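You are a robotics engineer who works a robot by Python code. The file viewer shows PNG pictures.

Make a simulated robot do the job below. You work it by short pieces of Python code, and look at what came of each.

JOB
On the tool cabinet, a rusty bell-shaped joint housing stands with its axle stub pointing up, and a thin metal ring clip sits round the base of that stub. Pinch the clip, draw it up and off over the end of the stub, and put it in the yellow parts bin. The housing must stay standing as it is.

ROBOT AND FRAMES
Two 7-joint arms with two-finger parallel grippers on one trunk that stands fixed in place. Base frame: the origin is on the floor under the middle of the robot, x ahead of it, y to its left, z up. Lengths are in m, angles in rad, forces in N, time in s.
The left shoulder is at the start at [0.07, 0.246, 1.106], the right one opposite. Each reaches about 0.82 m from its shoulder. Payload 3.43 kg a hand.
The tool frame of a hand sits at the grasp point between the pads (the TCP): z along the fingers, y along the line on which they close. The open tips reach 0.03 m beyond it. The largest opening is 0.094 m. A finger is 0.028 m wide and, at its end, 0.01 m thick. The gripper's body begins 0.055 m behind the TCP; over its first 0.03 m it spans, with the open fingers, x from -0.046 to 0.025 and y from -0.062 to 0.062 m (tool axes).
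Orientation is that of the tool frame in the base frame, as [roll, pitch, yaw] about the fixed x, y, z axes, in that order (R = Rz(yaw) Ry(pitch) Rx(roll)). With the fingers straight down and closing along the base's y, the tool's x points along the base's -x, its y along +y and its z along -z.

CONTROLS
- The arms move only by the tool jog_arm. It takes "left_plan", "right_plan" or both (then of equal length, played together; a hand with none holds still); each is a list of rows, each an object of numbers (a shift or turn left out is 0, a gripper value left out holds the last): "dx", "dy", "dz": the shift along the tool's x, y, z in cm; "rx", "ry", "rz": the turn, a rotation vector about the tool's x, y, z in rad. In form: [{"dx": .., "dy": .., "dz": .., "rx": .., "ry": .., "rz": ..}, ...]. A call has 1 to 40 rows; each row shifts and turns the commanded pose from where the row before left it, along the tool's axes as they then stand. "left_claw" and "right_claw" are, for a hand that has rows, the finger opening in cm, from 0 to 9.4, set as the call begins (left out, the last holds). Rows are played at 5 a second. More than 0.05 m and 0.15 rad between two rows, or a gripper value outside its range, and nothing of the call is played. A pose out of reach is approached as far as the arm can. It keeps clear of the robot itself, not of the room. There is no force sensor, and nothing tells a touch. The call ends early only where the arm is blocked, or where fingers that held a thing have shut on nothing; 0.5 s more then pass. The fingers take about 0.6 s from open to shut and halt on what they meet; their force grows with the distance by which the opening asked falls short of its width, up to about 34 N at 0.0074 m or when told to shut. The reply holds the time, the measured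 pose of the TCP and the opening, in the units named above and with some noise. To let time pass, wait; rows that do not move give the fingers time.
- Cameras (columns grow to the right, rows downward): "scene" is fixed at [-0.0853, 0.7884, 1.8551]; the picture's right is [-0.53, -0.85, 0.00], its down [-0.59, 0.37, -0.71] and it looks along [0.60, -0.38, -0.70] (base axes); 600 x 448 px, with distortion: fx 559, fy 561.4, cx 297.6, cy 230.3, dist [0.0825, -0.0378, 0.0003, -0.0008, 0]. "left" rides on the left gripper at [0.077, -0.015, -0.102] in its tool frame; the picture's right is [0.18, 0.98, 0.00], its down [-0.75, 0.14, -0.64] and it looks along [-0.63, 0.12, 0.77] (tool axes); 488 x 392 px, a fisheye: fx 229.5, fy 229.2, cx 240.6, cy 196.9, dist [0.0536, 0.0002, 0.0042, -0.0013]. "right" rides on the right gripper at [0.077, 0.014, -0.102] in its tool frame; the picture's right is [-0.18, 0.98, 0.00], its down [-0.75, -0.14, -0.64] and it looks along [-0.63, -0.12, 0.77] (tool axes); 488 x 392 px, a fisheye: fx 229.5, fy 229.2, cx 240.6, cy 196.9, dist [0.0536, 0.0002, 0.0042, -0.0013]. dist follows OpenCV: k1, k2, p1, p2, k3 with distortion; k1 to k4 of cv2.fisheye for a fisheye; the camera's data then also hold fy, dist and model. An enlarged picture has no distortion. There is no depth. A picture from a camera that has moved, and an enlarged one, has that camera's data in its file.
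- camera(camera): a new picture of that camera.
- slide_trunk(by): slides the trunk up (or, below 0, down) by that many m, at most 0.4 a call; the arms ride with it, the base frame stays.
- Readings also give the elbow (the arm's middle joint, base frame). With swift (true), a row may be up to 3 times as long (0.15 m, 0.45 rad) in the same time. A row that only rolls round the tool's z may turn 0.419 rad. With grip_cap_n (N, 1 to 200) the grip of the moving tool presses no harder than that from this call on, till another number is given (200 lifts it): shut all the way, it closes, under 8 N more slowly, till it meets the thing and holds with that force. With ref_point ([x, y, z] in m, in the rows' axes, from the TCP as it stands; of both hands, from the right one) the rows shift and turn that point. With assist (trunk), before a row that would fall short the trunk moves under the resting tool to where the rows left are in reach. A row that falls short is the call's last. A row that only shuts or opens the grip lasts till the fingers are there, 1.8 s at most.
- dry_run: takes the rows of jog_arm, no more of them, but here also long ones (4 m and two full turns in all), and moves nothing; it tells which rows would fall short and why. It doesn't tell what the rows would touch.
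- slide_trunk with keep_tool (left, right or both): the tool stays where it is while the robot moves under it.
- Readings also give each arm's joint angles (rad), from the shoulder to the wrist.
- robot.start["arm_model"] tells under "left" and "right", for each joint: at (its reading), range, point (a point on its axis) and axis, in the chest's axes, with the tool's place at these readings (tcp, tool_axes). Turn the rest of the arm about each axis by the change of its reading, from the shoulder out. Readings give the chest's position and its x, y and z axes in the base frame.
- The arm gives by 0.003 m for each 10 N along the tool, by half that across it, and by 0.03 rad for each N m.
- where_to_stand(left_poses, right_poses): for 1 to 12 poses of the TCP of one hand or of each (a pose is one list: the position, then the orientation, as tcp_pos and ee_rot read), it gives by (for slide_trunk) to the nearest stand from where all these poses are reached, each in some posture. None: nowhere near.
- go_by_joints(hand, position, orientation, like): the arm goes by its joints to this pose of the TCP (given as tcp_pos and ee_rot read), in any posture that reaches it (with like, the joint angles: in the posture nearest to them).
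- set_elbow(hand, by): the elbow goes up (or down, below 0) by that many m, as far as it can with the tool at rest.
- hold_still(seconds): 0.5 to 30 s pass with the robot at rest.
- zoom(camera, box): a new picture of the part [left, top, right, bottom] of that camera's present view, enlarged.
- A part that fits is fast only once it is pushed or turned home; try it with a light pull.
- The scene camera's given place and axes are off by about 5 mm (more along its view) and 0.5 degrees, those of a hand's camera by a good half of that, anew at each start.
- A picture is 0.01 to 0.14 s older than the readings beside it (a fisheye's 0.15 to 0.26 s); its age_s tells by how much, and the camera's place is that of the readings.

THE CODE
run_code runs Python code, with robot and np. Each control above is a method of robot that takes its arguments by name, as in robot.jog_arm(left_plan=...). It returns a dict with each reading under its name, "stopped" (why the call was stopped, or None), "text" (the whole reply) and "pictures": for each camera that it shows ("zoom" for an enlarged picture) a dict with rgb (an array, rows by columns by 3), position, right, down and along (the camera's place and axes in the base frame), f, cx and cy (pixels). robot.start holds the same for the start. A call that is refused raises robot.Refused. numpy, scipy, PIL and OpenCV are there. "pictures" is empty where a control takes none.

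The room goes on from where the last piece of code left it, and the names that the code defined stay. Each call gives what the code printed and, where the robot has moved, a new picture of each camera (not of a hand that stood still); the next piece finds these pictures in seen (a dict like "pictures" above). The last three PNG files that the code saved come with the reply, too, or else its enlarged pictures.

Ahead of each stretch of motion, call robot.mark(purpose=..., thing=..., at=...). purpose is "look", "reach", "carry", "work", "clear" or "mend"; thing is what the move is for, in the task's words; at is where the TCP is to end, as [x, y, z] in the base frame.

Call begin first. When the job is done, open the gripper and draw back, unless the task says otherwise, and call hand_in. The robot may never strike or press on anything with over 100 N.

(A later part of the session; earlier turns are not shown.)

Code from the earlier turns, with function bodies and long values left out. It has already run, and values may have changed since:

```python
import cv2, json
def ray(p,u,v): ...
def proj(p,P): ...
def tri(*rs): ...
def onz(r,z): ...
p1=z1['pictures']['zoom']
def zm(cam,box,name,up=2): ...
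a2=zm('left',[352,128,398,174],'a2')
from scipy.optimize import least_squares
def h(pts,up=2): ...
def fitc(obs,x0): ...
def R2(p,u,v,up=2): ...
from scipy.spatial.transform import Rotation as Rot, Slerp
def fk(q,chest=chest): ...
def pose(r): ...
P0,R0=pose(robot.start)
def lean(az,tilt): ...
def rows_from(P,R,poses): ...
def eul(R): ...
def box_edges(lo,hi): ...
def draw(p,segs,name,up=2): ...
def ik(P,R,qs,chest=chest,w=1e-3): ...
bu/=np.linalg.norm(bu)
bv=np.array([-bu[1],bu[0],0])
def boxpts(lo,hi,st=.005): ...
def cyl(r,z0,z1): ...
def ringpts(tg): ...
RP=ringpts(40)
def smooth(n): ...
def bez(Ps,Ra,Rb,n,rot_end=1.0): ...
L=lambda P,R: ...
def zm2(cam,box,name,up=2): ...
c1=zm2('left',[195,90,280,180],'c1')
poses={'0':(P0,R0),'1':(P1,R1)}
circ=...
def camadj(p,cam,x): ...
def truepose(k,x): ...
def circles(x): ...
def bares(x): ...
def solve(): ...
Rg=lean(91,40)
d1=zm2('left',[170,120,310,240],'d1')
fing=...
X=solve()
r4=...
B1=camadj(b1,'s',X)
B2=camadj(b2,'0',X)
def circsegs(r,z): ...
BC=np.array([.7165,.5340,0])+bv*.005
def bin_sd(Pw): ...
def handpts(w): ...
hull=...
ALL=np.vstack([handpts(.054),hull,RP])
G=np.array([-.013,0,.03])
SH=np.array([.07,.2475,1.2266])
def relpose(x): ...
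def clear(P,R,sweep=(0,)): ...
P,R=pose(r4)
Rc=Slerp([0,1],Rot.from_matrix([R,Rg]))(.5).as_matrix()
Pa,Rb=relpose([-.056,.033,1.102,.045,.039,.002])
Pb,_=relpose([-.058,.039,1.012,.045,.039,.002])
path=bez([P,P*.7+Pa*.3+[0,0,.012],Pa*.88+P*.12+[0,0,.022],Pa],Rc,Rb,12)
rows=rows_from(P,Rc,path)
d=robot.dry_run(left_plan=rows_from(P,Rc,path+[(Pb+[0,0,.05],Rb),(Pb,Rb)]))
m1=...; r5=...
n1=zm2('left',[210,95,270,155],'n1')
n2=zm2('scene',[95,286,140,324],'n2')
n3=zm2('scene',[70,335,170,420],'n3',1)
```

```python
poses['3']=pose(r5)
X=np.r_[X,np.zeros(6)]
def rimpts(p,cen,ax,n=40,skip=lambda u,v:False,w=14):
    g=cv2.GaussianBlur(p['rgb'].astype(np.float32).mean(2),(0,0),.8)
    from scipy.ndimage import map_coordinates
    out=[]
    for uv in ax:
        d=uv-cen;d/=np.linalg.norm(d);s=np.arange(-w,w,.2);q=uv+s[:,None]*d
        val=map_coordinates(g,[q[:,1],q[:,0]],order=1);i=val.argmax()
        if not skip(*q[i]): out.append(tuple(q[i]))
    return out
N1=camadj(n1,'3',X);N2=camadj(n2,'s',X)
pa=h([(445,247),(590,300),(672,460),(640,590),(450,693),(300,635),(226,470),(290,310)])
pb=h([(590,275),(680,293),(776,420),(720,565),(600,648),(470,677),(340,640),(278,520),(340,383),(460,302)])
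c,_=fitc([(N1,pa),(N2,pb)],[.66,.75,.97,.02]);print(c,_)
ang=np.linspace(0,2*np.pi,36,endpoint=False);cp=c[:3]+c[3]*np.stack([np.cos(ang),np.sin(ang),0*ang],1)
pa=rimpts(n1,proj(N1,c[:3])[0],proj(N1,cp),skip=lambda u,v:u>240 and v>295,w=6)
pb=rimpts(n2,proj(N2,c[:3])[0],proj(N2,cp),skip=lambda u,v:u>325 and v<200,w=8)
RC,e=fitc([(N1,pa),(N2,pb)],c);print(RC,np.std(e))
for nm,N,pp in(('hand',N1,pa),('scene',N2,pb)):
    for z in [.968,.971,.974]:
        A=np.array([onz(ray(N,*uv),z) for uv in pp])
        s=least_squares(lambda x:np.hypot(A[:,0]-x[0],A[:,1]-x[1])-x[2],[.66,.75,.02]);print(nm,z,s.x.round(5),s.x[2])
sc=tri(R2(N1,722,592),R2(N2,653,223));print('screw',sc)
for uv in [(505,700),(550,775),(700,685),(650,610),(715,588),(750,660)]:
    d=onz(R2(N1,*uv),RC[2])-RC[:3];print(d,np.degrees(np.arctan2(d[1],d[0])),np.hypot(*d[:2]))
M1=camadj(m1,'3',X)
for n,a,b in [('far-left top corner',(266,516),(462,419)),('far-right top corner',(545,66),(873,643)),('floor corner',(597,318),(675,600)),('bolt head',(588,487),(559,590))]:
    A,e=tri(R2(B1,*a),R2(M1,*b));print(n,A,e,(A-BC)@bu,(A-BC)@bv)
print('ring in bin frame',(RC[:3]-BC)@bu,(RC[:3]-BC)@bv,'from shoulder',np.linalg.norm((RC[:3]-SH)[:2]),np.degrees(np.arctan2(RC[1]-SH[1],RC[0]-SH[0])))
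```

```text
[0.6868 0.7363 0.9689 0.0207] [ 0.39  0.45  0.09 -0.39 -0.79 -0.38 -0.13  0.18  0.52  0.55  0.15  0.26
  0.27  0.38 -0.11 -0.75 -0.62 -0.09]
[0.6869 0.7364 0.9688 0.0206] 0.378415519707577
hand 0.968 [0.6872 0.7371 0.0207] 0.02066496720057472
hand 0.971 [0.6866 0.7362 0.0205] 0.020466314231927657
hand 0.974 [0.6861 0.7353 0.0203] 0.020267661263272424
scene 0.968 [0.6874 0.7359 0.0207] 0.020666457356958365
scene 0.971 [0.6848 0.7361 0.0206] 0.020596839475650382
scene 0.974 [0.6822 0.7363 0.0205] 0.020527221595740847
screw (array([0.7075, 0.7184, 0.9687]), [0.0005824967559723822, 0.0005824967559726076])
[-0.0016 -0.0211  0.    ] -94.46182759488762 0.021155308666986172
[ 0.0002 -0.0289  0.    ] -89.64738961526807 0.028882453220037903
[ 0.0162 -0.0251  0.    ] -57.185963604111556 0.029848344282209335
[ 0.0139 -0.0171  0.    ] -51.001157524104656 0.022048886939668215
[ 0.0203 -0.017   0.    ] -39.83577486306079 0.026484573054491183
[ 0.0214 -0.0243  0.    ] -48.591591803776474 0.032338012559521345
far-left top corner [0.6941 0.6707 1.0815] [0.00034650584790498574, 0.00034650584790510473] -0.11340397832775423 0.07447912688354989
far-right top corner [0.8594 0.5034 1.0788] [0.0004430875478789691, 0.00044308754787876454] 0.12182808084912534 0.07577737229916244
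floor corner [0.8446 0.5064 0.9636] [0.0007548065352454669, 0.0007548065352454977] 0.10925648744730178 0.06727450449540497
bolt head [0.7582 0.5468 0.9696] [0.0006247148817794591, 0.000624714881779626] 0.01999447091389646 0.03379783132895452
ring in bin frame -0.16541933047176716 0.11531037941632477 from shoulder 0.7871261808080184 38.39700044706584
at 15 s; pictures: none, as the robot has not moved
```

```python
a=onz(R2(N1,669,627),.97);b=onz(R2(N1,722,592),.97);print('screw axis az',np.degrees(np.arctan2(*(b-a)[[1,0]])))
a=onz(R2(N1,565,770),.967);b=onz(R2(N1,690,688),.967);print('block face az',np.degrees(np.arctan2(*(b-a)[[1,0]])))
rbn=h([(410,722),(460,736),(510,739),(560,733),(620,715),(680,687),(720,660)])
def rz(z):
    A=np.array([onz(ray(N2,*uv),z[0]) for uv in rbn]);At=np.array([onz(ray(N2,*uv),.969) for uv in pb])
    s=least_squares(lambda x:np.hypot(At[:,0]-x[0],At[:,1]-x[1])-x[2],[.66,.75,.02]).x
    return (np.hypot(A[:,0]-s[0],A[:,1]-s[1])-s[2]-.0004)*1000
print('band height',.969-least_squares(rz,[.96],diff_step=1e-4).x)
RC=np.array([.6868,.7364,.9695]);ZT=.9605
HC=np.array([.4996,.7869])
def housing_sd(A):
    r=np.hypot(A[:,0]-HC[0],A[:,1]-HC[1]);o=[]
    for rad,top in((.015,1.101),(.038,1.02)): o.append(np.hypot(np.maximum(r-rad,0),np.maximum(A[:,2]-top,0)).min())
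    return min(o)
def grasp(az,t,d=.005,hz=.001):
    R=lean(az,t);f=np.array([np.cos(np.radians(az)),np.sin(np.radians(az)),0])
    c=np.r_[RC[:2],ZT+hz]+f*d+R[:,1]*.0043
    return c-R@np.array([-.014,0,.03]),R
for az in [16,18,20,22,24]:
  for t in [60,62,64]:
    P,R=grasp(az,t);A=handpts(.064)@R.T+P;W=P-.19*R[:,2]
    print(az,t,'reach',[round(float(np.linalg.norm(W-SH-[0,0,by])),4) for by in(-.085,-.11,-.14)],'bin',bin_sd(A).min().round(4),'housing',round(housing_sd(A),3),round(housing_sd(W[None]),3),'motor box',round((P+R@[-.046,0,-.055])[2]-ZT,4))
```

```text
screw axis az 15.838779519883804
block face az 15.596081520048584
band height [0.0087]
16 60 reach [0.6264, 0.6245, 0.6237] bin 0.0097 housing 0.031 0.09 motor box 0.0158
16 62 reach [0.6234, 0.6213, 0.6201] bin 0.0097 housing 0.028 0.089 motor box 0.0127
16 64 reach [0.6207, 0.6183, 0.6168] bin 0.0096 housing 0.025 0.085 motor box 0.0095
18 60 reach [0.6237, 0.6218, 0.621] bin 0.0091 housing 0.035 0.096 motor box 0.0158
18 62 reach [0.6206, 0.6185, 0.6173] bin 0.0091 housing 0.032 0.094 motor box 0.0127
18 64 reach [0.6178, 0.6154, 0.6139] bin 0.0092 housing 0.03 0.09 motor box 0.0095
20 60 reach [0.6212, 0.6194, 0.6185] bin 0.0086 housing 0.039 0.102 motor box 0.0158
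20 62 reach [0.6181, 0.616, 0.6148] bin 0.0086 housing 0.037 0.099 motor box 0.0127
20 64 reach [0.6152, 0.6128, 0.6113] bin 0.0086 housing 0.035 0.096 motor box 0.0095
22 60 reach [0.619, 0.6172, 0.6163] bin 0.0079 housing 0.044 0.107 motor box 0.0158
22 62 reach [0.6158, 0.6137, 0.6125] bin 0.0079 housing 0.042 0.104 motor box 0.0127
22 64 reach [0.6129, 0.6105, 0.609] bin 0.0081 housing 0.039 0.101 motor box 0.0095
24 60 reach [0.6171, 0.6153, 0.6144] bin 0.0073 housing 0.048 0.112 motor box 0.0158
24 62 reach [0.6138, 0.6117, 0.6105] bin 0.0073 housing 0.046 0.109 motor box 0.0127
24 64 reach [0.6109, 0.6085, 0.6069] bin 0.0072 housing 0.044 0.106 motor box 0.0095
at 15 s; pictures: none, as the robot has not moved
```

```python
Pg2,Rg2=grasp(20,63)
Pp2=Pg2-.05*Rg2[:,2]
P,R=pose(r5);D=np.array([0,0,.10])
path=bez([P,(P+Pp2+D)/2+[-.003,.006,.012],Pp2+D],R,Rg2,9)
H64=handpts(.064)
cl=[(round(float(bin_sd(H64@r_.T+p_).min()),3),round(float(housing_sd(H64@r_.T+p_)),3)) for p_,r_ in path+[(Pp2+D/2,Rg2),(Pp2,Rg2),(Pg2,Rg2)]];print(cl)
rows=rows_from(P,R,path);print(max(np.linalg.norm([r_['rx'],r_['ry'],r_['rz']]) for r_ in rows))
d=robot.dry_run(left_plan=rows_from(P,R,path+[(Pg2+D,Rg2),(Pg2+D+.004*Rg2[:,2],Rg2)]));print(d['text'])
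if 'every row' in d['text'] and min(c[0] for c in cl[:-1])>.012:
    robot.mark(purpose='mend',thing='ring clip that slipped onto the cabinet top',at=list(map(float,Pg2)))
    r6=robot.jog_arm(left_plan=rows,left_claw=6.4);print(r6['text'])
    if r6['stopped'] is None and np.linalg.norm(pose(r6)[0]-Pp2-D)<.005:
        r7=robot.slide_trunk(by=-.10);print(r7['text']);print(Pp2,eul(Rg2))
        s1=zm2('left',[160,100,310,220],'s1')
        s2=zm2('scene',[95,270,185,350],'s2')
```

```text
[(0.031, 0.132), (0.029, 0.126), (0.027, 0.121), (0.023, 0.115), (0.019, 0.107), (0.014, 0.092), (0.012, 0.079), (0.014, 0.067), (0.016, 0.059), (0.012, 0.052), (0.012, 0.03), (0.009, 0.036)]
0.11905023215741635
left hand would fall short: row 10 (row 10: joint 7 at its end (1 is at the shoulder); short by 0.032 m and 0.0 rad; another posture of the arm reaches the last pose; with assist the robot looks for a place from which the rows are in reach)
at 15 s; pictures: scene
```

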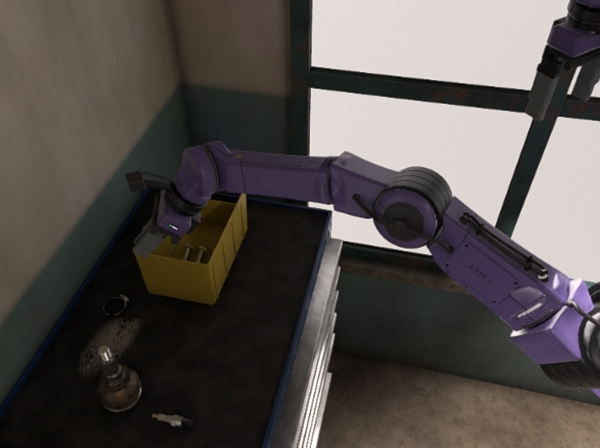

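```python
ch=np.array(r5['chest position']);qn=np.array(r5['left_joint angles'])
def ikfix(P,R,qs,q3,ch):
    def res(q):
        p,r,_=fk(q,ch);return np.r_[p-P,.2*Rot.from_matrix(r@R.T).as_rotvec(),.2*(q[2]-q3)]
    s=least_squares(res,qs);return s.x,np.linalg.norm(s.fun)
for az,t in [(20,63),(24,62)]:
  Pq,Rq=grasp(az,t)
  for back in [.05,0]:
    q=qn.copy()
    for p_,r_ in bez([P,Pq+D-back*Rq[:,2]],R,Rq,8): q,e=ikfix(p_,r_,q,qn[2],ch)
    for q3 in [-.8,-.46,-.2,0,.2,.5,.8]:
        q,e=ikfix(Pq+D-back*Rq[:,2],Rq,q,q3,ch);print(az,t,back,q.round(2),round(e,4),fk(q,ch)[2][3]-D)
for az in [20,22,24,26]:
  for t in [60,62,64]:
    Pq,Rq=grasp(az,t);Pp_=Pq-.05*Rq[:,2]
    pth=bez([P,(P+Pp_+D)/2+[-.003,.006,.012],Pp_+D],R,Rq,9)+bez([Pp_+D,Pq+D+.003*Rq[:,2]],Rq,Rq,8)
    print(az,t,robot.dry_run(left_plan=rows_from(P,R,pth))['text'][:150])
```

```text
20 63 0.05 [ 2.04  0.45 -0.8   1.03  2.17 -0.72 -4.67] 0.0 [0.3039 0.3927 1.2225]
20 63 0.05 [ 2.22  0.67 -0.46  1.03  1.74 -0.46 -4.85] 0.0 [0.2606 0.4368 1.2397]
20 63 0.05 [ 2.31  0.85 -0.2   1.03  1.27 -0.26 -4.81] 0.0 [0.2273 0.4693 1.2316]
20 63 0.05 [ 2.33  0.99 -0.    1.03  0.62 -0.16 -4.43] 0.0 [0.2065 0.4887 1.2166]
20 63 0.05 [ 2.31  1.1   0.2   1.03 -0.32 -0.14 -3.68] 0.0 [0.1915 0.5022 1.1989]
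20 63 0.05 [ 2.21  1.21  0.5   1.03 -1.02 -0.23 -3.15] 0.0 [0.1781 0.5137 1.1745]
20 63 0.05 [ 2.04  1.28  0.8   1.03 -1.26 -0.31 -3.01] 0.0 [0.1712 0.519  1.1554]
20 63 0 [ 1.75  0.55 -0.8   0.58  2.05 -0.67 -4.34] 0.0 [0.3057 0.4174 1.1483]
20 63 0 [ 1.84  0.65 -0.46  0.58  1.65 -0.54 -4.4 ] 0.0 [0.2916 0.4337 1.1599]
20 63 0 [ 1.87  0.74 -0.2   0.58  1.3  -0.45 -4.38] 0.0 [0.2796 0.4467 1.1624]
20 63 0 [ 1.88  0.8   0.    0.58  1.   -0.39 -4.32] 0.0 [0.2706 0.4559 1.1609]
20 63 0 [ 1.87  0.87  0.2   0.58  0.67 -0.35 -4.2 ] 0.0 [0.2624 0.4641 1.1571]
20 63 0 [ 1.83  0.94  0.5   0.58  0.17 -0.32 -3.97] 0.0 [0.2523 0.4737 1.1483]
20 63 0 [ 1.75  1.    0.8   0.58 -0.28 -0.33 -3.74] 0.0 [0.2447 0.4802 1.1375]
24 62 0.05 [ 2.05  0.41 -0.8   1.06  2.14 -0.63 -4.65] 0.0 [0.3079 0.3824 1.2276]
24 62 0.05 [ 2.23  0.63 -0.46  1.06  1.75 -0.36 -4.86] 0.0 [0.2647 0.4289 1.2457]
24 62 0.05 [ 2.32  0.82 -0.2   1.06  1.27 -0.16 -4.81] 0.0 [0.2311 0.4635 1.2378]
24 62 0.05 [ 2.34  0.96  0.    1.06 -0.01 -0.07 -3.79] 0.0 [0.21   0.4845 1.2223]
24 62 0.05 [ 2.32  1.07  0.2   1.06 -1.11 -0.14 -2.85] 0.0 [0.1948 0.4992 1.2039]
24 62 0.05 [ 2.22  1.2   0.5   1.06 -1.44 -0.27 -2.66] 0.0 [0.1811 0.5117 1.1784]
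24 62 0.05 [ 2.05  1.27  0.8   1.06 -1.57 -0.36 -2.64] 0.0 [0.1742 0.5176 1.1582]
24 62 0 [ 1.77  0.52 -0.8   0.62  1.98 -0.59 -4.29] 0.0 [0.3108 0.409  1.1553]
24 62 0 [ 1.87  0.63 -0.46  0.62  1.56 -0.45 -4.35] 0.0 [0.2953 0.4276 1.168 ]
24 62 0 [ 1.91  0.72 -0.2   0.62  1.18 -0.35 -4.3 ] 0.0 [0.2821 0.4424 1.1705]
24 62 0 [ 1.92  0.79 -0.    0.62  0.82 -0.3  -4.17] 0.0 [0.2723 0.4529 1.1685]
24 62 0 [ 1.91  0.86  0.2   0.62  0.42 -0.26 -3.98] 0.0 [0.2634 0.4621 1.164 ]
24 62 0 [ 1.86  0.94  0.5   0.62 -0.19 -0.26 -3.63] 0.0 [0.2525 0.4729 1.1539]
24 62 0 [ 1.77  1.    0.8   0.62 -0.66 -0.3  -3.36] 0.0 [0.2446 0.4801 1.1419]
20 60 left hand would fall short: row 13, 14, 15, 17 (row 13: joint 7 at its end (1 is at the shoulder); short by 0.01 m and 0.0 rad; another posture of the
20 62 left hand would fall short: row 13, 14, 16 (row 13: joint 7 at its end (1 is at the shoulder); short by 0.009 m and 0.0 rad; another posture of the ar
20 64 left hand would fall short: row 13, 14, 16 (row 13: joint 7 at its end (1 is at the shoulder); short by 0.009 m and 0.0 rad; another posture of the ar
22 60 left hand would fall short: row 14, 15, 16 (row 14: joint 7 at its end (1 is at the shoulder); short by 0.007 m and 0.0 rad; another posture of the ar
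22 62 left hand would fall short: row 15, 17 (row 15: joint 7 at its end (1 is at the shoulder); short by 0.009 m and 0.0 rad; another posture of the arm re
22 64 left hand would fall short: row 14, 16 (row 14: joint 7 at its end (1 is at the shoulder); short by 0.005 m and 0.0 rad; another posture of the arm re
24 60 left hand would fall short: row 15, 17 (row 15: joint 7 at its end (1 is at the shoulder); short by 0.004 m and 0.0 rad; another posture of the arm re
24 62 left hand would fall short: row 17 (row 17: joint 7 at its end (1 is at the shoulder); short by 0.006 m and 0.0 rad; another posture of the arm reache
24 64 left hand would fall short: row 16 (row 16: joint 7 at its end (1 is at the shoulder); short by 0.003 m and 0.0 rad; another posture of the arm reache
26 60 every row is in reach
26 62 every row is in reach
26 64 every row is in reach
at 15 s; pictures: scene
```

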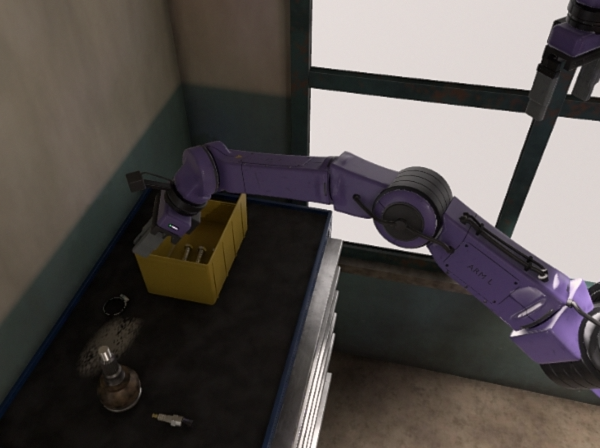

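```python
for nm,Pq,Rq,cc in [('pre',Pp2+D,Rg2,ch),('grasp',Pg2+D,Rg2,ch),('binlow',*relpose([-.058,.039,1.012,.045,.040,.002]),ch-D),('binhigh',*relpose([-.056,.03,1.11,.045,.050,.002]),ch-D),('bin63',*relpose([-.056,.02,1.11,.03,.063,.0]),ch-D)]:
    q=np.array([2.0,.5,-.8,.8,-1.,.6,-1.3])
    for q3 in [-1.2,-.8,-.46,-.2,0,.3]:
        q,e=ikfix(Pq,Rq,q,q3,cc);print(nm,q.round(2),round(e,4),fk(q,cc)[2][3])
```

```text
pre [ 1.77  0.29 -1.2   1.03 -1.06  0.98 -1.76] 0.0 [0.3371 0.3558 1.2695]
pre [ 2.04  0.45 -0.8   1.03 -1.35  0.72 -1.9 ] 0.0 [0.3039 0.3927 1.3224]
pre [ 2.22  0.67 -0.46  1.03 -1.64  0.46 -1.94] 0.0 [0.2607 0.4368 1.3397]
pre [ 2.31  0.85 -0.2   1.03 -2.    0.26 -1.8 ] 0.0 [0.2273 0.4692 1.3316]
pre [ 2.33  0.98  0.    1.03 -2.6   0.16 -1.37] 0.0 [0.2065 0.4887 1.3166]
pre [ 2.29  1.14  0.3   1.03 -3.89  0.17 -0.35] 0.0 [0.186  0.507  1.2903]
grasp [ 1.6   0.47 -1.2   0.58 -1.08  0.8  -1.47] 0.0 [0.316  0.4035 1.2246]
grasp [ 1.75  0.55 -0.8   0.58 -1.43  0.67 -1.54] 0.0 [0.3057 0.4174 1.2483]
grasp [ 1.84  0.65 -0.46  0.58 -1.77  0.54 -1.54] 0.0 [0.2916 0.4336 1.2599]
grasp [ 1.87  0.74 -0.2   0.58 -2.07  0.45 -1.47] 0.0 [0.2796 0.4466 1.2624]
grasp [ 1.88  0.8   0.    0.58 -2.34  0.39 -1.38] 0.0 [0.2706 0.4559 1.261 ]
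grasp [ 1.86  0.89  0.3   0.58 -2.81  0.34 -1.16] 0.0 [0.2588 0.4676 1.2545]
binlow [ 1.82  0.12 -1.2   0.64 -2.41  0.99 -0.13] 0.0 [0.3483 0.3107 1.1859]
binlow [ 1.94  0.2  -0.8   0.64 -2.9   0.89  0.04] 0.0 [0.3379 0.327  1.2095]
binlow [ 2.02  0.31 -0.46  0.64 -3.37  0.86  0.2 ] 0.0 [0.3269 0.3474 1.2215]
binlow [ 2.05  0.4  -0.2   0.64 -3.74  0.88  0.32] 0.0 [0.3183 0.365  1.2243]
binlow [ 2.06  0.47 -0.    0.64 -4.02  0.91  0.39] 0.0 [0.3121 0.3784 1.2227]
binlow [ 2.04  0.57  0.3   0.64 -4.39  0.99  0.45] 0.0 [0.3043 0.3965 1.2151]
binhigh [ 2.   -0.04 -1.2   0.89 -2.4   0.84 -0.16] 0.0 [0.3385 0.2641 1.2392]
binhigh [ 2.18  0.07 -0.8   0.89 -2.97  0.71  0.1 ] 0.0 [0.3181 0.29   1.274 ]
binhigh [ 2.29  0.22 -0.46  0.89 -3.56  0.7   0.39] 0.0 [0.2987 0.324  1.2906]
binhigh [ 2.33  0.36 -0.2   0.89 -4.02  0.76  0.56] 0.0 [0.2851 0.3537 1.2925]
binhigh [ 2.35  0.46 -0.    0.89 -4.33  0.84  0.64] 0.0 [0.2764 0.3762 1.2875]
binhigh [ 2.32  0.61  0.3   0.89 -4.72  0.98  0.67] 0.0 [0.2674 0.4054 1.2719]
bin63 [ 2.04 -0.17 -1.2   1.31 -1.39  0.67 -1.2 ] 0.0 [0.3337 0.2261 1.2493]
bin63 [ 2.31  0.   -0.8   1.31 -1.59  0.36 -1.25] 0.0 [0.2982 0.2698 1.3069]
bin63 [ 2.49  0.25 -0.46  1.31 -2.56  0.06 -0.53] 0.0 [0.2594 0.3322 1.3317]
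bin63 [ 2.58  0.48 -0.2   1.31 -1.41 -0.23 -1.84] 0.0 [0.2307 0.3874 1.3258]
bin63 [ 2.6   0.66  0.    1.31 -1.59 -0.41 -1.8 ] 0.0 [0.2139 0.4256 1.3072]
bin63 [ 2.55  0.89  0.3   1.31 -1.73 -0.63 -1.84] 0.0 [0.1997 0.4662 1.2692]
at 15 s; pictures: none, as the robot has not moved
```

```python
G2=np.array([-.014,0,.03])
def jointpath(qa,qb,ctrl,n,ch):
    out=[];qs=[]
    tips=[p for p,_ in bez(ctrl,np.eye(3),np.eye(3),n)]
    for s,tp in zip(smooth(n),tips):
        q=qa*(1-s)+qb*s
        def res(x):
            qq=q.copy();qq[[0,1,3]]=x;p,r,_=fk(qq,ch);return p+r@G2-tp
        q[[0,1,3]]=least_squares(res,q[[0,1,3]]).x
        out.append(fk(q,ch)[:2]);qs.append(q)
    return out,qs
print(fk(qn,ch)[0],P,eul(fk(qn,ch)[1]),eul(R))
qa,_=ikfix(P,R,qn,qn[2],ch)
for q3 in [-.6,-.8]:
  qb,_=ikfix(Pp2+D,Rg2,np.array([2.1,.5,q3,1.03,-1.5,.6,-1.9]),q3,ch)
  ta=P+R@G2;tb=Pp2+D+Rg2@G2
  for n in [11,14]:
    path,qs=jointpath(qa,qb,[ta,(ta+tb)/2+[-.006,.012,.018],tb],n,ch)
    if n==11:
      for (p_,r_),q in zip(path,qs): print(p_+r_@G2,np.degrees(eul(r_)).round(0),q.round(2),bin_sd(H64@r_.T+p_).min().round(3))
    rows=rows_from(P,R,path);print(max(np.linalg.norm([r_['rx'],r_['ry'],r_['rz']]) for r_ in rows))
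    d=robot.dry_run(left_plan=rows_from(P,R,path+bez([Pp2+D,Pg2+D+.004*Rg2[:,2]],Rg2,Rg2,8)));print(q3,n,{k:v for k,v in d.items()})
```

```text
[0.6419 0.6501 1.153 ] [0.6428 0.6487 1.1513] [-3.1087398158841895, -0.6949219870135688, 1.08580504587848] [-3.11, -0.6929999999999997, 1.0859999999999999]
[0.6455 0.6614 1.1192] [-177.  -42.   61.] [ 2.15  0.34 -0.47  0.83 -0.11 -0.83 -2.13] 0.031
[0.6452 0.6677 1.1188] [-176.  -46.   58.] [ 2.17  0.33 -0.48  0.91 -0.22 -0.72 -2.11] 0.03
[0.645  0.675  1.1176] [-175.  -50.   54.] [ 2.2   0.32 -0.49  0.99 -0.36 -0.58 -2.09] 0.028
[0.6449 0.6826 1.1156] [-174.  -53.   50.] [ 2.22  0.32 -0.51  1.07 -0.52 -0.42 -2.07] 0.026
[0.6452 0.6901 1.1126] [-174.  -56.   45.] [ 2.24  0.34 -0.52  1.13 -0.68 -0.26 -2.05] 0.023
[0.6458 0.6972 1.1086] [-175.  -58.   41.] [ 2.26  0.37 -0.54  1.17 -0.85 -0.09 -2.03] 0.02
[0.6467 0.7035 1.1038] [-178.  -60.   38.] [ 2.26  0.42 -0.55  1.19 -1.01  0.08 -2.  ] 0.017
[0.6478 0.7089 1.0985] [180. -62.  34.] [ 2.25  0.47 -0.57  1.17 -1.17  0.23 -1.98] 0.015
[0.649  0.7133 1.0931] [178. -63.  30.] [ 2.23  0.51 -0.58  1.13 -1.31  0.37 -1.97] 0.014
[0.6502 0.7166 1.0881] [179. -63.  25.] [ 2.19  0.55 -0.59  1.08 -1.42  0.49 -1.95] 0.015
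[0.6511 0.7188 1.0842] [-180.  -63.   20.] [ 2.16  0.57 -0.6   1.03 -1.5   0.57 -1.94] 0.016
0.1050908788286158
-0.6 11 {'stopped': None, 'text': 'every row is in reach', 'every row is in reach': '', 'pictures': {}}
0.08269177031500688
-0.6 14 {'stopped': None, 'text': 'every row is in reach', 'every row is in reach': '', 'pictures': {}}
[0.6455 0.6614 1.1192] [-178.  -43.   61.] [ 2.15  0.33 -0.48  0.83 -0.1  -0.82 -2.12] 0.031
[0.6452 0.6677 1.1188] [-177.  -47.   59.] [ 2.17  0.31 -0.51  0.92 -0.2  -0.7  -2.11] 0.03
[0.645  0.675  1.1176] [-175.  -51.   56.] [ 2.19  0.29 -0.54  1.01 -0.33 -0.54 -2.08] 0.029
[0.6449 0.6826 1.1156] [-174.  -55.   51.] [ 2.2   0.27 -0.57  1.09 -0.46 -0.37 -2.06] 0.026
[0.6452 0.6901 1.1126] [-174.  -58.   46.] [ 2.2   0.27 -0.61  1.16 -0.61 -0.19 -2.03] 0.023
[0.6458 0.6972 1.1086] [-174.  -61.   41.] [ 2.2   0.28 -0.65  1.2  -0.76 -0.   -2.01] 0.019
[0.6467 0.7035 1.1038] [-176.  -62.   37.] [ 2.18  0.3  -0.69  1.21 -0.91  0.18 -1.98] 0.016
[0.6478 0.7089 1.0985] [-178.  -63.   33.] [ 2.16  0.34 -0.72  1.19 -1.04  0.35 -1.95] 0.014
[0.649  0.7133 1.0931] [-180.  -64.   29.] [ 2.12  0.38 -0.75  1.15 -1.17  0.5  -1.93] 0.013
[0.6502 0.7166 1.0881] [180. -63.  24.] [ 2.08  0.42 -0.78  1.09 -1.27  0.63 -1.91] 0.015
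[0.6511 0.7188 1.0842] [-180.  -63.   20.] [ 2.04  0.45 -0.8   1.03 -1.35  0.72 -1.9 ] 0.016
0.1050095477352019
-0.8 11 {'stopped': None, 'text': 'every row is in reach', 'every row is in reach': '', 'pictures': {}}
0.08265002326090039
-0.8 14 {'stopped': None, 'text': 'every row is in reach', 'every row is in reach': '', 'pictures': {}}
at 15 s; pictures: scene
```

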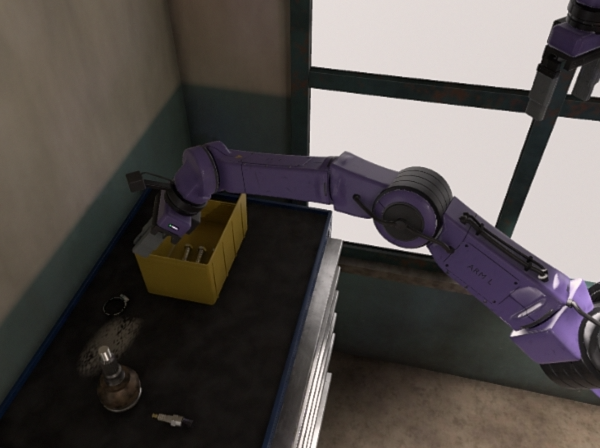

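```python
path,qs=jointpath(qa,qb,[ta,(ta+tb)/2+[-.006,.012,.018],tb],11,ch)
rows=rows_from(P,R,path)
robot.mark(purpose='mend',thing='ring clip that slipped onto the cabinet top',at=list(map(float,Pg2)))
r6=robot.jog_arm(left_plan=rows,left_claw=6.4);print(r6['text']);print(Pp2+D,eul(Rg2))
if r6['stopped'] is None and np.linalg.norm(pose(r6)[0]-Pp2-D)<.006 and r6['left_joint angles'][5]>.2:
    r7=robot.slide_trunk(by=-.10);print(r7['text'])
    s1=zm2('left',[160,100,310,220],'s1')
    s2=zm2('scene',[95,270,185,350],'s2')
```

```text
time_s: 18.4
left_tcp_pos: [0.6306, 0.7109, 1.1089]
left_ee_rot: [3.138, -1.098, 0.355]
left_gripper_width: 0.0643
left_joint angles: [2.224, 0.654, -0.482, 1.035, -1.616, 0.473, -1.943]
left_elbow: [0.2612, 0.4306, 1.3422]
right_tcp_pos: [0.3569, 0.0307, 1.3954]
right_ee_rot: [3.141, -0.001, 3.141]
right_gripper_width: 0.0941
right_joint angles: [2.498, 0.148, 1.531, 1.279, 1.524, 2.426, -2.806]
right_elbow: [0.2456, -0.2585, 1.4584]
left joints allow a turn about the tool's z of: [1.745, -4.887]
trunk travel left (down, up): [-0.806, 0.034]
chest position: [-0.0002, 0.0005, 1.2269]
chest axes: [[1.0, 0.0, 0.0], [0.0, 1.0, -0.0003], [0.0, 0.0003, 1.0]]
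[0.632  0.7119 1.1103] [3.141592653589793, -1.0995574287564276, 0.34906585039886573]
time_s: 20.2
left_tcp_pos: [0.63, 0.7116, 1.012]
left_ee_rot: [3.14, -1.101, 0.354]
left_gripper_width: 0.0643
left_joint angles: [2.227, 0.653, -0.483, 1.035, -1.616, 0.473, -1.943]
left_elbow: [0.2648, 0.4316, 1.2417]
right_tcp_pos: [0.3574, 0.0295, 1.2955]
right_ee_rot: [3.141, -0.001, 3.141]
right_gripper_width: 0.0941
right_joint angles: [2.498, 0.148, 1.531, 1.279, 1.52, 2.428, -2.808]
right_elbow: [0.2431, -0.2572, 1.3559]
trunk travel left (down, up): [-0.706, 0.134]
chest position: [-0.0004, 0.0003, 1.1274]
chest axes: [[1.0, 0.0, 0.0002], [0.0, 1.0, 0.0001], [-0.0002, -0.0001, 1.0]]
s1 685.9 [0.572  0.7073 1.1249] [ 0.4143  0.0262 -0.9097] None None
s2 3151.9 [-0.0853  0.7884  1.8551] [ 0.6041 -0.379  -0.701 ] None None
at 20 s; pictures: scene, right, left, s1.png, s2.png
```

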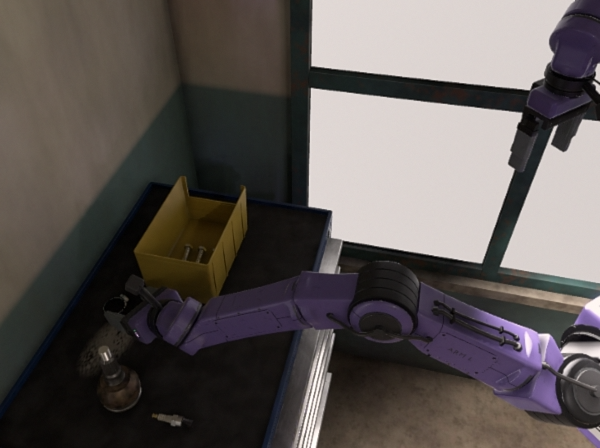

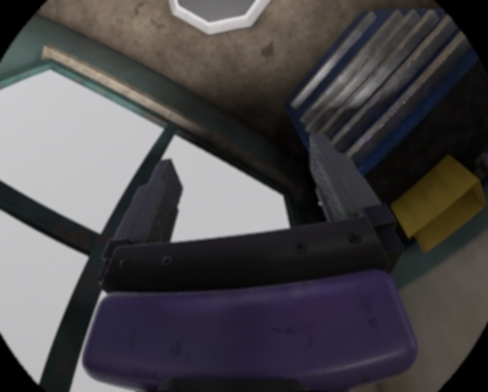

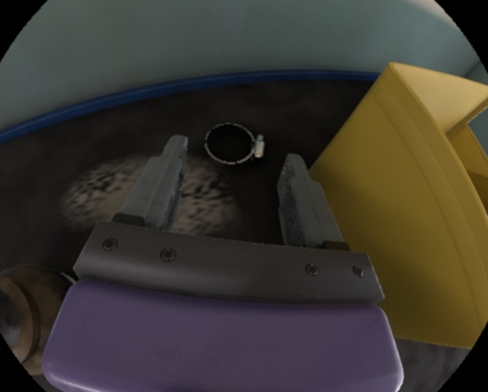

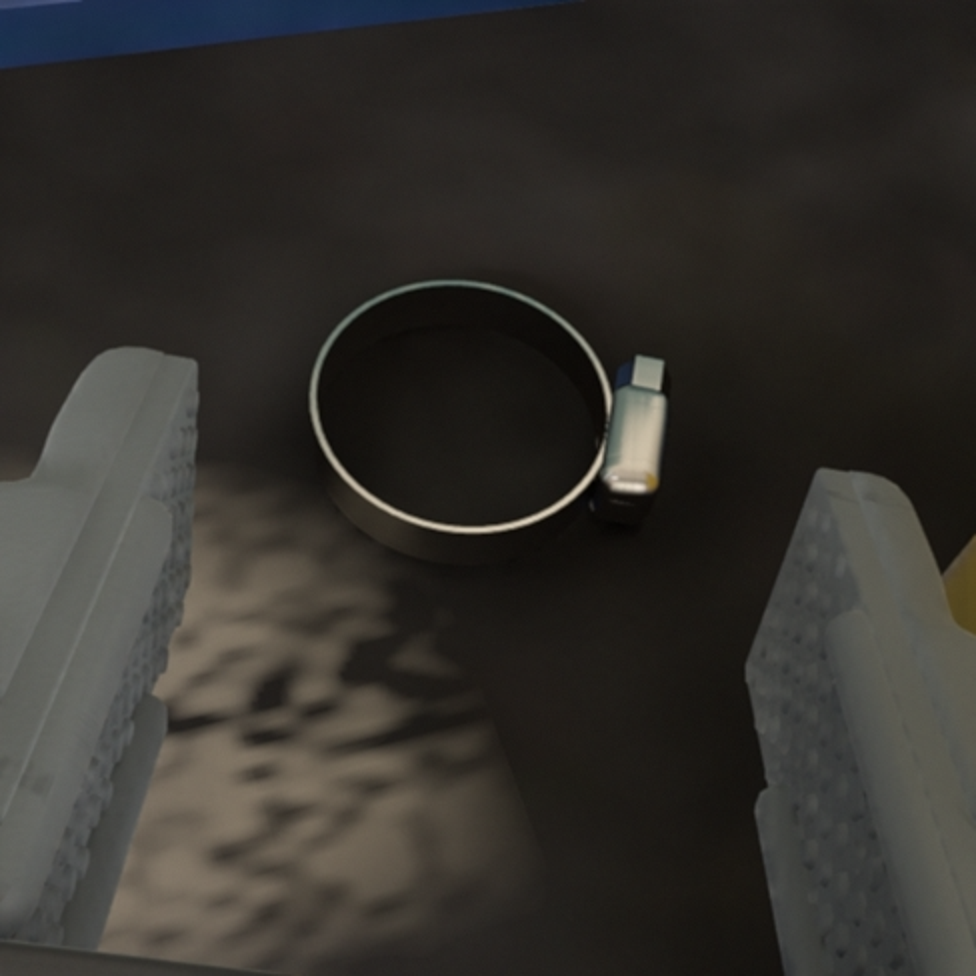

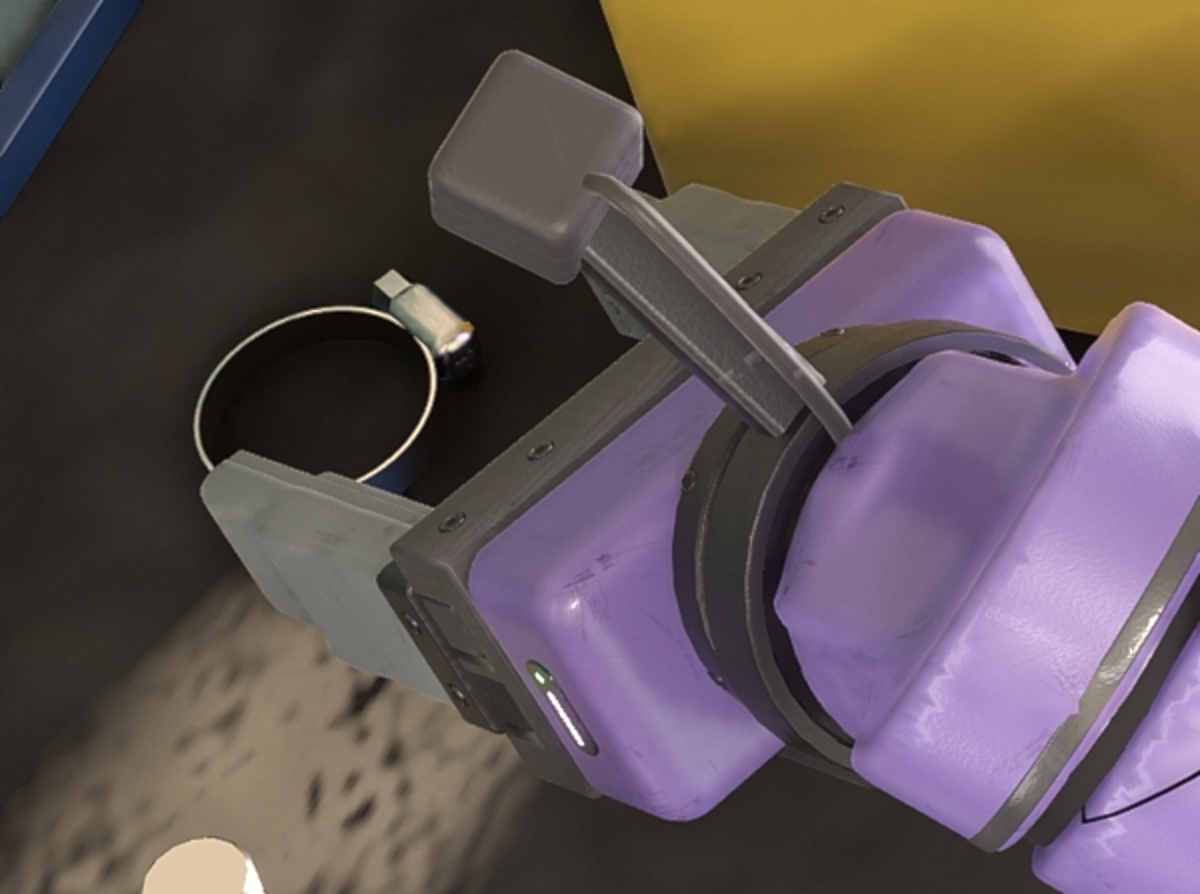

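```python
def pose_from_pic(p):
    p0=robot.start['pictures']['left']
    M0=np.array([p0['right'],p0['down'],p0['along']]).T;M=np.array([p['right'],p['down'],p['along']]).T
    Rr=Rot.from_matrix(M@M0.T@R0).as_matrix();return p['position']-Rr@(R0.T@(p0['position']-P0)),Rr
s3=zm2('left',[195,108,275,178],'s3')
poses['4']=pose(r7);print(pose_from_pic(s1)[0],pose_from_pic(s3)[0],poses['4'][0])
X=np.r_[X,np.zeros(6)]
S1=camadj(s1,'4',X);S3=camadj(s3,'4',X)
pc=h([(450,284),(560,320),(608,405),(575,493),(470,530),(370,497),(314,400),(355,314)])
def fitr(N,pts,r,x0):
    s=least_squares(lambda x:[1e3*(np.hypot(*(onz(ray(N,*uv),x[2])-x)[:2])-r) for uv in pts],x0);return s.x,np.std(s.fun)
c,e=fitr(S1,pc,.0204,RC);print(c,e)
cp=c+.0204*np.stack([np.cos(ang),np.sin(ang),0*ang],1)
keep=[i for i,a_ in enumerate(np.degrees(ang)) if not 250<a_<325]
pd=rimpts(s3,proj(S3,c)[0],proj(S3,cp[keep]),w=6)
print(fitr(S3,pd,.0204,RC))
circ['ring2']=[(n1,'3',pa[::2]),(n2,'s',pb[::2]),(s3,'4',pd)]
fing+=[(s1,'4','4',.064,1,-1,(198,362)),(s1,'4','4',.064,1,1,(818,467)),(s1,'4','4',.064,-1,1,(745,669)),(s2,'s','4',.064,1,-1,(241,450))]
def circles(x):
    return {'ring':x[12:16],'top':x[16:20],'col':np.r_[x[16:18],x[20:22]],'rb':np.r_[x[12:14],x[22],x[15]+.0004],'sh':np.r_[x[16:18],x[23:25]],'ring2':np.r_[x[28:31]+[.6868,.7364,.9695],x[15]]}
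X=solve();print(X[15])
Pt,Rt=truepose('4',X);print(Pt,eul(Rt))
```

```text
s3 1328.8 [0.572  0.7073 1.1249] [ 0.4143  0.0262 -0.9097] None None
[0.6282 0.7127 1.0101] [0.6282 0.7127 1.0101] [0.63   0.7116 1.012 ]
[0.6853 0.7362 0.9709] 0.1989428933264879
(array([0.6849, 0.7362, 0.9715]), np.float64(0.19484219603093933))
chi 1.8698194287022343 scene [0.0009 0.0052 0.0051 0.0017 0.0056 0.0021] hand [ 0.0026  0.0058 -0.001   0.0076 -0.0017  0.0013] fing [-0.0004  0.0007 -0.0004] poses [ 0.0007  0.0008  0.0004  0.0052  0.0007 -0.0012  0.0003  0.0009  0.0003
 -0.0027 -0.0041 -0.0003 -0.0001 -0.0012 -0.0001  0.0026 -0.0055  0.0004
 -0.0008 -0.0002 -0.0003 -0.0004  0.0018  0.0007 -0.0001 -0.0004 -0.0004
  0.004   0.0004  0.001 ]
ring [0.5001 0.7864 1.0297 0.0205]
top [0.5    0.7873 1.101  0.0072]
col [0.5    0.7873 1.041  0.0149]
rb [0.5001 0.7864 1.021  0.0209]
sh [0.5    0.7873 1.0176 0.0236]
ring2 [0.6851 0.7363 0.9712 0.0205]
sd ring [0.0004 0.0004 0.0006 0.    ]
0.020460133414180785
[0.6299 0.7112 1.0116] [-3.1346410456551017, -1.1019957856488642, 0.34740192536093994]
at 20 s; pictures: s3.png
```

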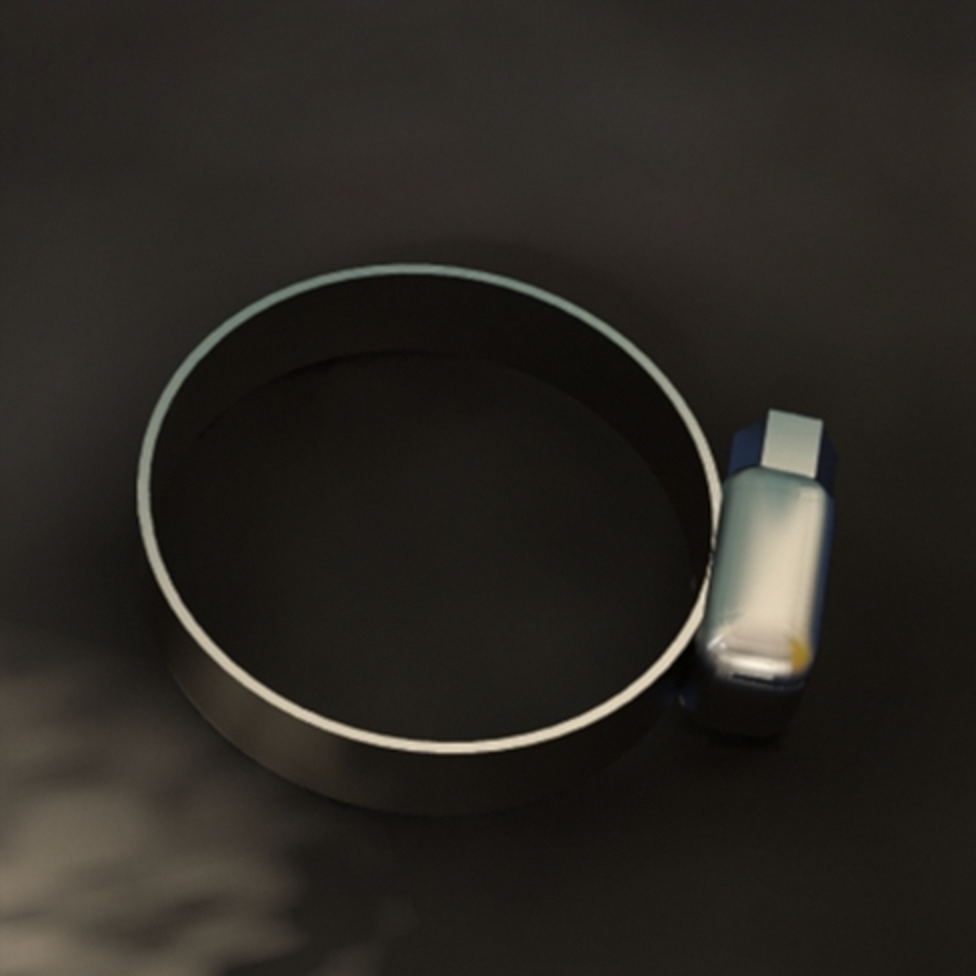

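```python
pics={'0':a2,'1':c1,'2':d1,'3':n1,'4':s3}
Mof=lambda p:np.array([p['right'],p['down'],p['along']]).T
mt=np.array([poses[k][1].T@(pics[k]['position']-poses[k][0]) for k in pics]);print(mt)
MR=Rot.from_matrix([poses[k][1].T@Mof(pics[k]) for k in pics]).mean().as_matrix();MT=mt.mean(0)
def camadj(p,cam,x):
    q=dict(p)
    if cam=='s':
        q['position']=p['position']+x[:3];M=Rot.from_rotvec(x[3:6]).as_matrix()@Mof(p)
    else:
        P,R=truepose(cam,x) if isinstance(cam,str) else cam
        q['position']=P+R@(MT+x[6:9]);M=R@Rot.from_rotvec(x[9:12]).as_matrix()@MR
    q['right'],q['down'],q['along']=M.T
    return q
def bares(x):
    out=list(x[0:3]/.005)+list(x[3:6]/.008)+list(x[6:9]/.003)+list(x[9:12]/.005)+list(x[25:28]/np.array([.0004,.0008,.0003]))+list(x[28:40])
    for k in poses:
        i=40+6*int(k);out+=list(x[i:i+3]/.0015)+list(x[i+3:i+6]/.004)
        out+=list((truepose(k,x)[0]-(pics[k]['position']-poses[k][1]@MT))/.0015)
    cs=circles(x)
    for n,obs in circ.items():
        c=cs[n]
        for p,cam,pts in obs:
            q=camadj(p,cam,x);dist=np.linalg.norm(q['position']-c[:3])
            for u,v in pts:
                Pw=onz(ray(q,u,v),c[2]);out.append((np.hypot(*(Pw[:2]-c[:2]))-c[3])/(.0001+.0004*dist))
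    for p,cam,k,w,sx,sy,uv in fing:
        o,d=R2(camadj(p,cam,x),*uv);P,R=truepose(k,x)
        F=P+R@np.array([sx*(.014+x[25]),sy*(w/2+x[26]),.03+x[27]])
        out+=list(np.cross(F-o,d)/(.0004 if cam=='s' else .00015))
    return np.array(out)
X=solve();print(X[15])
Pt,Rt=truepose('4',X);RC=circles(X)['ring2'][:3];print(Pt,eul(Rt),'ring top rel TCP',RC-Pt)
S3=camadj(s3,'4',X)
print('by size alone',fitr(S3,pd,X[15],RC)[0]-Pt)
print('band bottom',fitr(S3,h([(200,715),(250,760),(310,790),(380,810),(450,815),(520,805)]),X[15]+.0004,RC)[0]-Pt)
P2t,R2t=truepose('2',X);print('first grasp corner rel ring',P2t+R2t@G2-X[12:15])
```

```text
[[ 0.0775 -0.0142 -0.1008]
 [ 0.0766 -0.0166 -0.0999]
 [ 0.077  -0.0163 -0.0998]
 [ 0.0763 -0.0169 -0.1013]
 [ 0.0754 -0.0159 -0.101 ]]
chi 0.6839384240846845 scene [-0.0014  0.0043  0.0029  0.0024  0.0024  0.0033] hand [ 0.0027  0.0055 -0.0004  0.0039 -0.0014 -0.    ] fing [-0.0003  0.0008 -0.0001] poses [ 0.0001  0.0014  0.0001  0.0031  0.0006 -0.001   0.0001  0.001   0.0003
  0.0003 -0.0034  0.0009  0.     -0.0007 -0.0001  0.0023 -0.0049 -0.0002
 -0.0015 -0.0002  0.0003  0.0007  0.0023  0.0011 -0.0005 -0.0004 -0.0012
  0.0103  0.0057  0.0001]
ring [0.5007 0.7868 1.0291 0.0205]
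top [0.5005 0.7877 1.1003 0.0073]
col [0.5005 0.7877 1.0402 0.0149]
rb [0.5007 0.7868 1.0203 0.0209]
sh [0.5005 0.7877 1.0169 0.0236]
ring2 [0.6866 0.7369 0.9705 0.0205]
sd ring [0.0006 0.0006 0.0009 0.0001]
0.020525898750608017
[0.6295 0.7112 1.0108] [-3.1175862118999955, -1.099096373274631, 0.33132318542466876] ring top rel TCP [ 0.057   0.0257 -0.0403]
by size alone [ 0.057   0.0256 -0.0402]
band bottom [ 0.0564  0.0258 -0.0481]
first grasp corner rel ring [ 0.0002  0.0003 -0.0061]
at 20 s; pictures: none, as the robot has not moved
```

```python
ZT=RC[2]-.0087
Pg2,Rg2=grasp(19,63,d=.0048,hz=.0008)
rows=rows_from(Pt,Rt,bez([Pt,(Pt+Pg2)/2+[0,0,.004],Pg2],Rt,Rg2,7))
d=robot.dry_run(left_plan=rows);print(d['text'])
if 'every row' in d['text']:
    robot.mark(purpose='mend',thing='ring clip that slipped onto the cabinet top',at=list(map(float,Pg2)))
    r8=robot.jog_arm(left_plan=rows);print(r8['text']);print(Pg2,eul(Rg2))
    t1=zm2('left',[165,120,305,240],'t1')
    t2=zm2('scene',[95,270,165,335],'t2')
```

```text
every row is in reach
time_s: 22.2
left_tcp_pos: [0.6739, 0.7287, 0.9894]
left_ee_rot: [3.117, -1.102, 0.354]
left_gripper_width: 0.0643
left_joint angles: [1.808, 0.653, -0.497, 0.538, -1.756, 0.586, -1.515]
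left_elbow: [0.2896, 0.4347, 1.1551]
right_tcp_pos: [0.3564, 0.0308, 1.2966]
right_ee_rot: [3.141, -0.001, 3.141]
right_gripper_width: 0.0941
right_joint angles: [2.498, 0.148, 1.531, 1.279, 1.52, 2.428, -2.806]
right_elbow: [0.2469, -0.259, 1.3621]
left joints allow a turn about the tool's z of: [1.571, -4.538]
trunk travel left (down, up): [-0.706, 0.134]
chest position: [0.0, 0.0007, 1.1274]
chest axes: [[1.0, 0.0, -0.0002], [0.0, 1.0, -0.0003], [0.0002, 0.0003, 1.0]]
[0.6732 0.7278 0.9887] [3.141592653589793, -1.0995574287564276, 0.33161255787892263]
t1 753.5 [0.6154 0.7246 1.1022] [ 0.4191  0.0105 -0.9079] None None
t2 3878.1 [-0.0853  0.7884  1.8551] [ 0.6041 -0.379  -0.701 ] None None
at 22 s; pictures: scene, left, t1.png, t2.png
```

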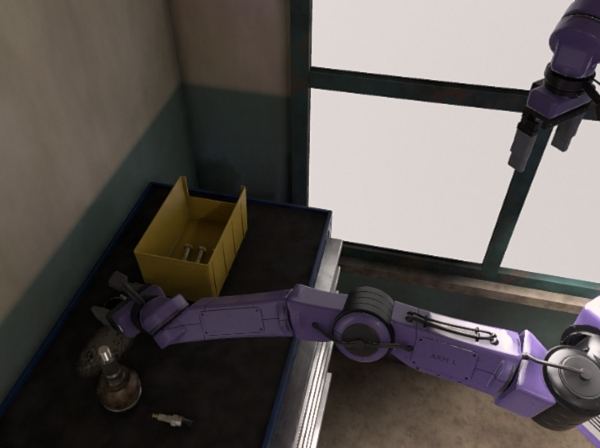

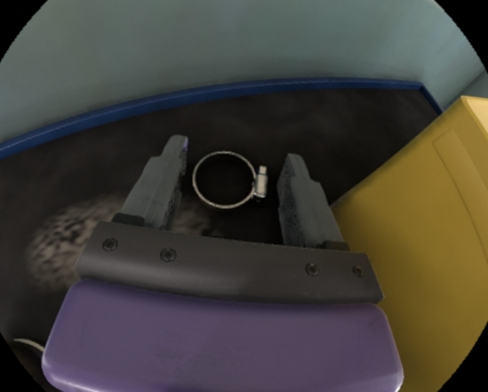

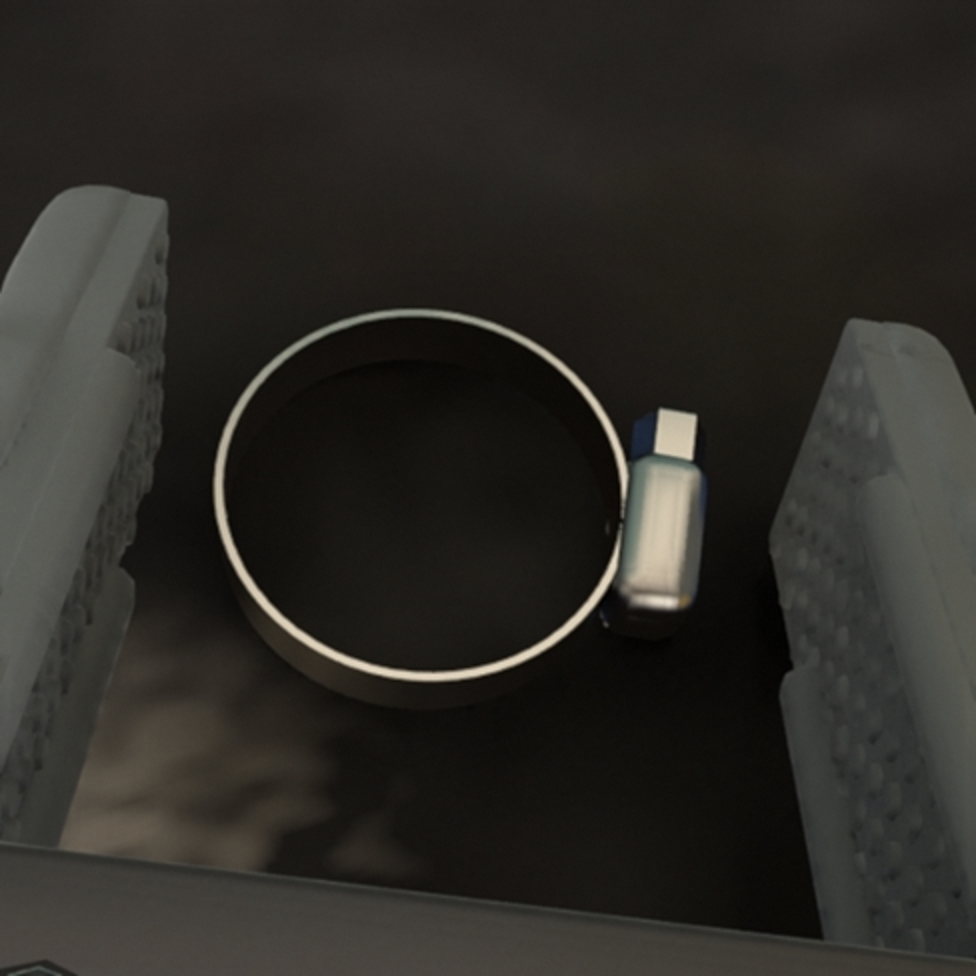

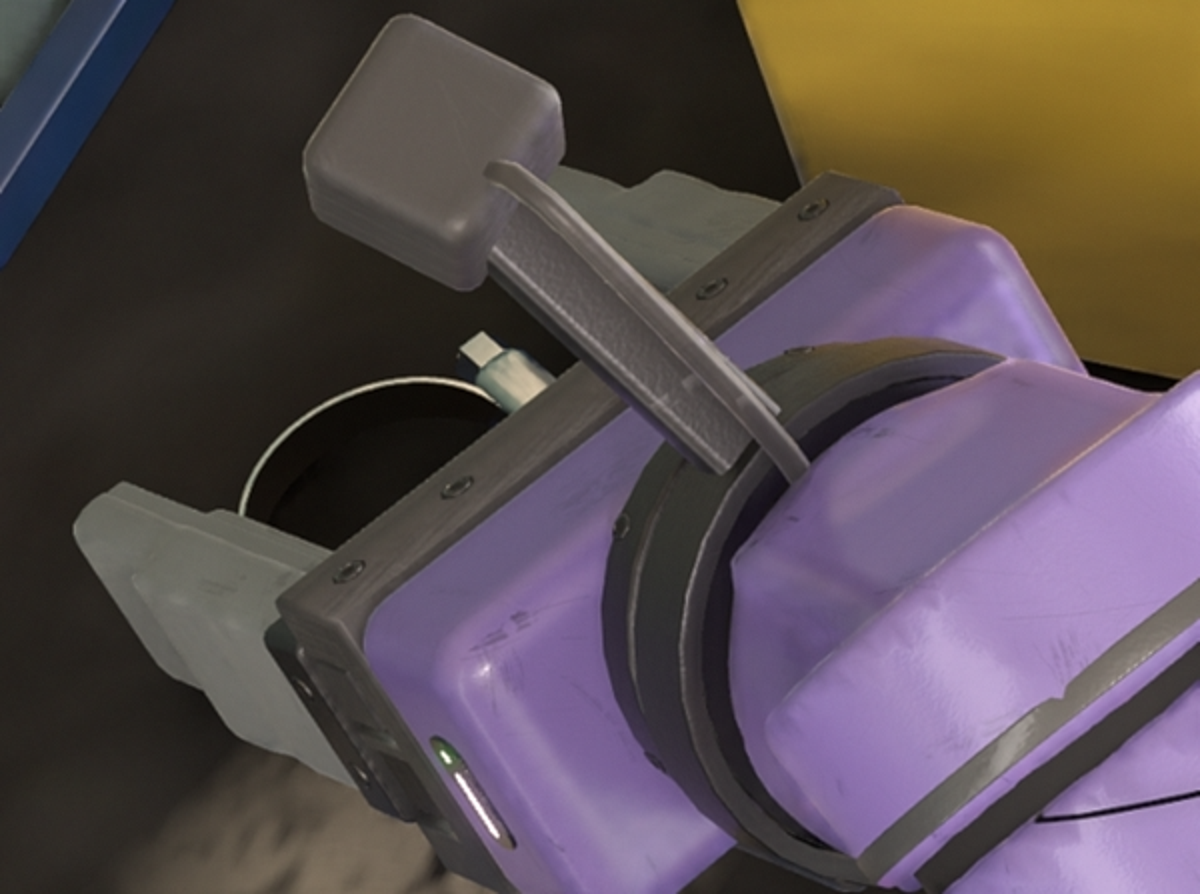

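```python
P,R=pose(r8)
T1=camadj(t1,(P,R),X)
pe=h([(415,313),(530,348),(610,428),(570,627),(440,677),(310,641),(219,490),(280,360)])
c,e=fitr(T1,pe,X[15],RC)
cp=c+.0205*np.stack([np.cos(ang),np.sin(ang),0*ang],1)
pe=rimpts(t1,proj(T1,c)[0],proj(T1,cp[keep]),w=5)
c,e=fitr(T1,pe,X[15],RC);print(c,e)
f=np.array([R[0,2],R[1,2],0]);f/=np.linalg.norm(f);sd_=np.array([f[1],-f[0],0])
for y in(-.025,0,.025):
    dd=P+R@np.array([-.0137,y,.03])-c;print(y,'ahead',round(dd@f,4),'side',round(dd@sd_,4),'z',round(dd[2],4))
for uv in[(706,490),(697,595),(705,440)]:
    dd=onz(R2(T1,*uv),c[2]-.001)-c;print('block',round(dd@f,4),round(dd@sd_,4))
ring_tool=R.T@(c-P);print(ring_tool)
```

```text
[0.6882 0.7388 0.9706] 0.14292165475828705
-0.025 ahead 0.0036 side -0.0199 z -0.0073
0 ahead 0.0038 side 0.0051 z -0.007
0.025 ahead 0.0039 side 0.0301 z -0.0067
block 0.0054 0.0292
block -0.0069 0.0288
block 0.0114 0.0288
[-0.0091 -0.0051  0.0235]
at 22 s; pictures: none, as the robot has not moved
```

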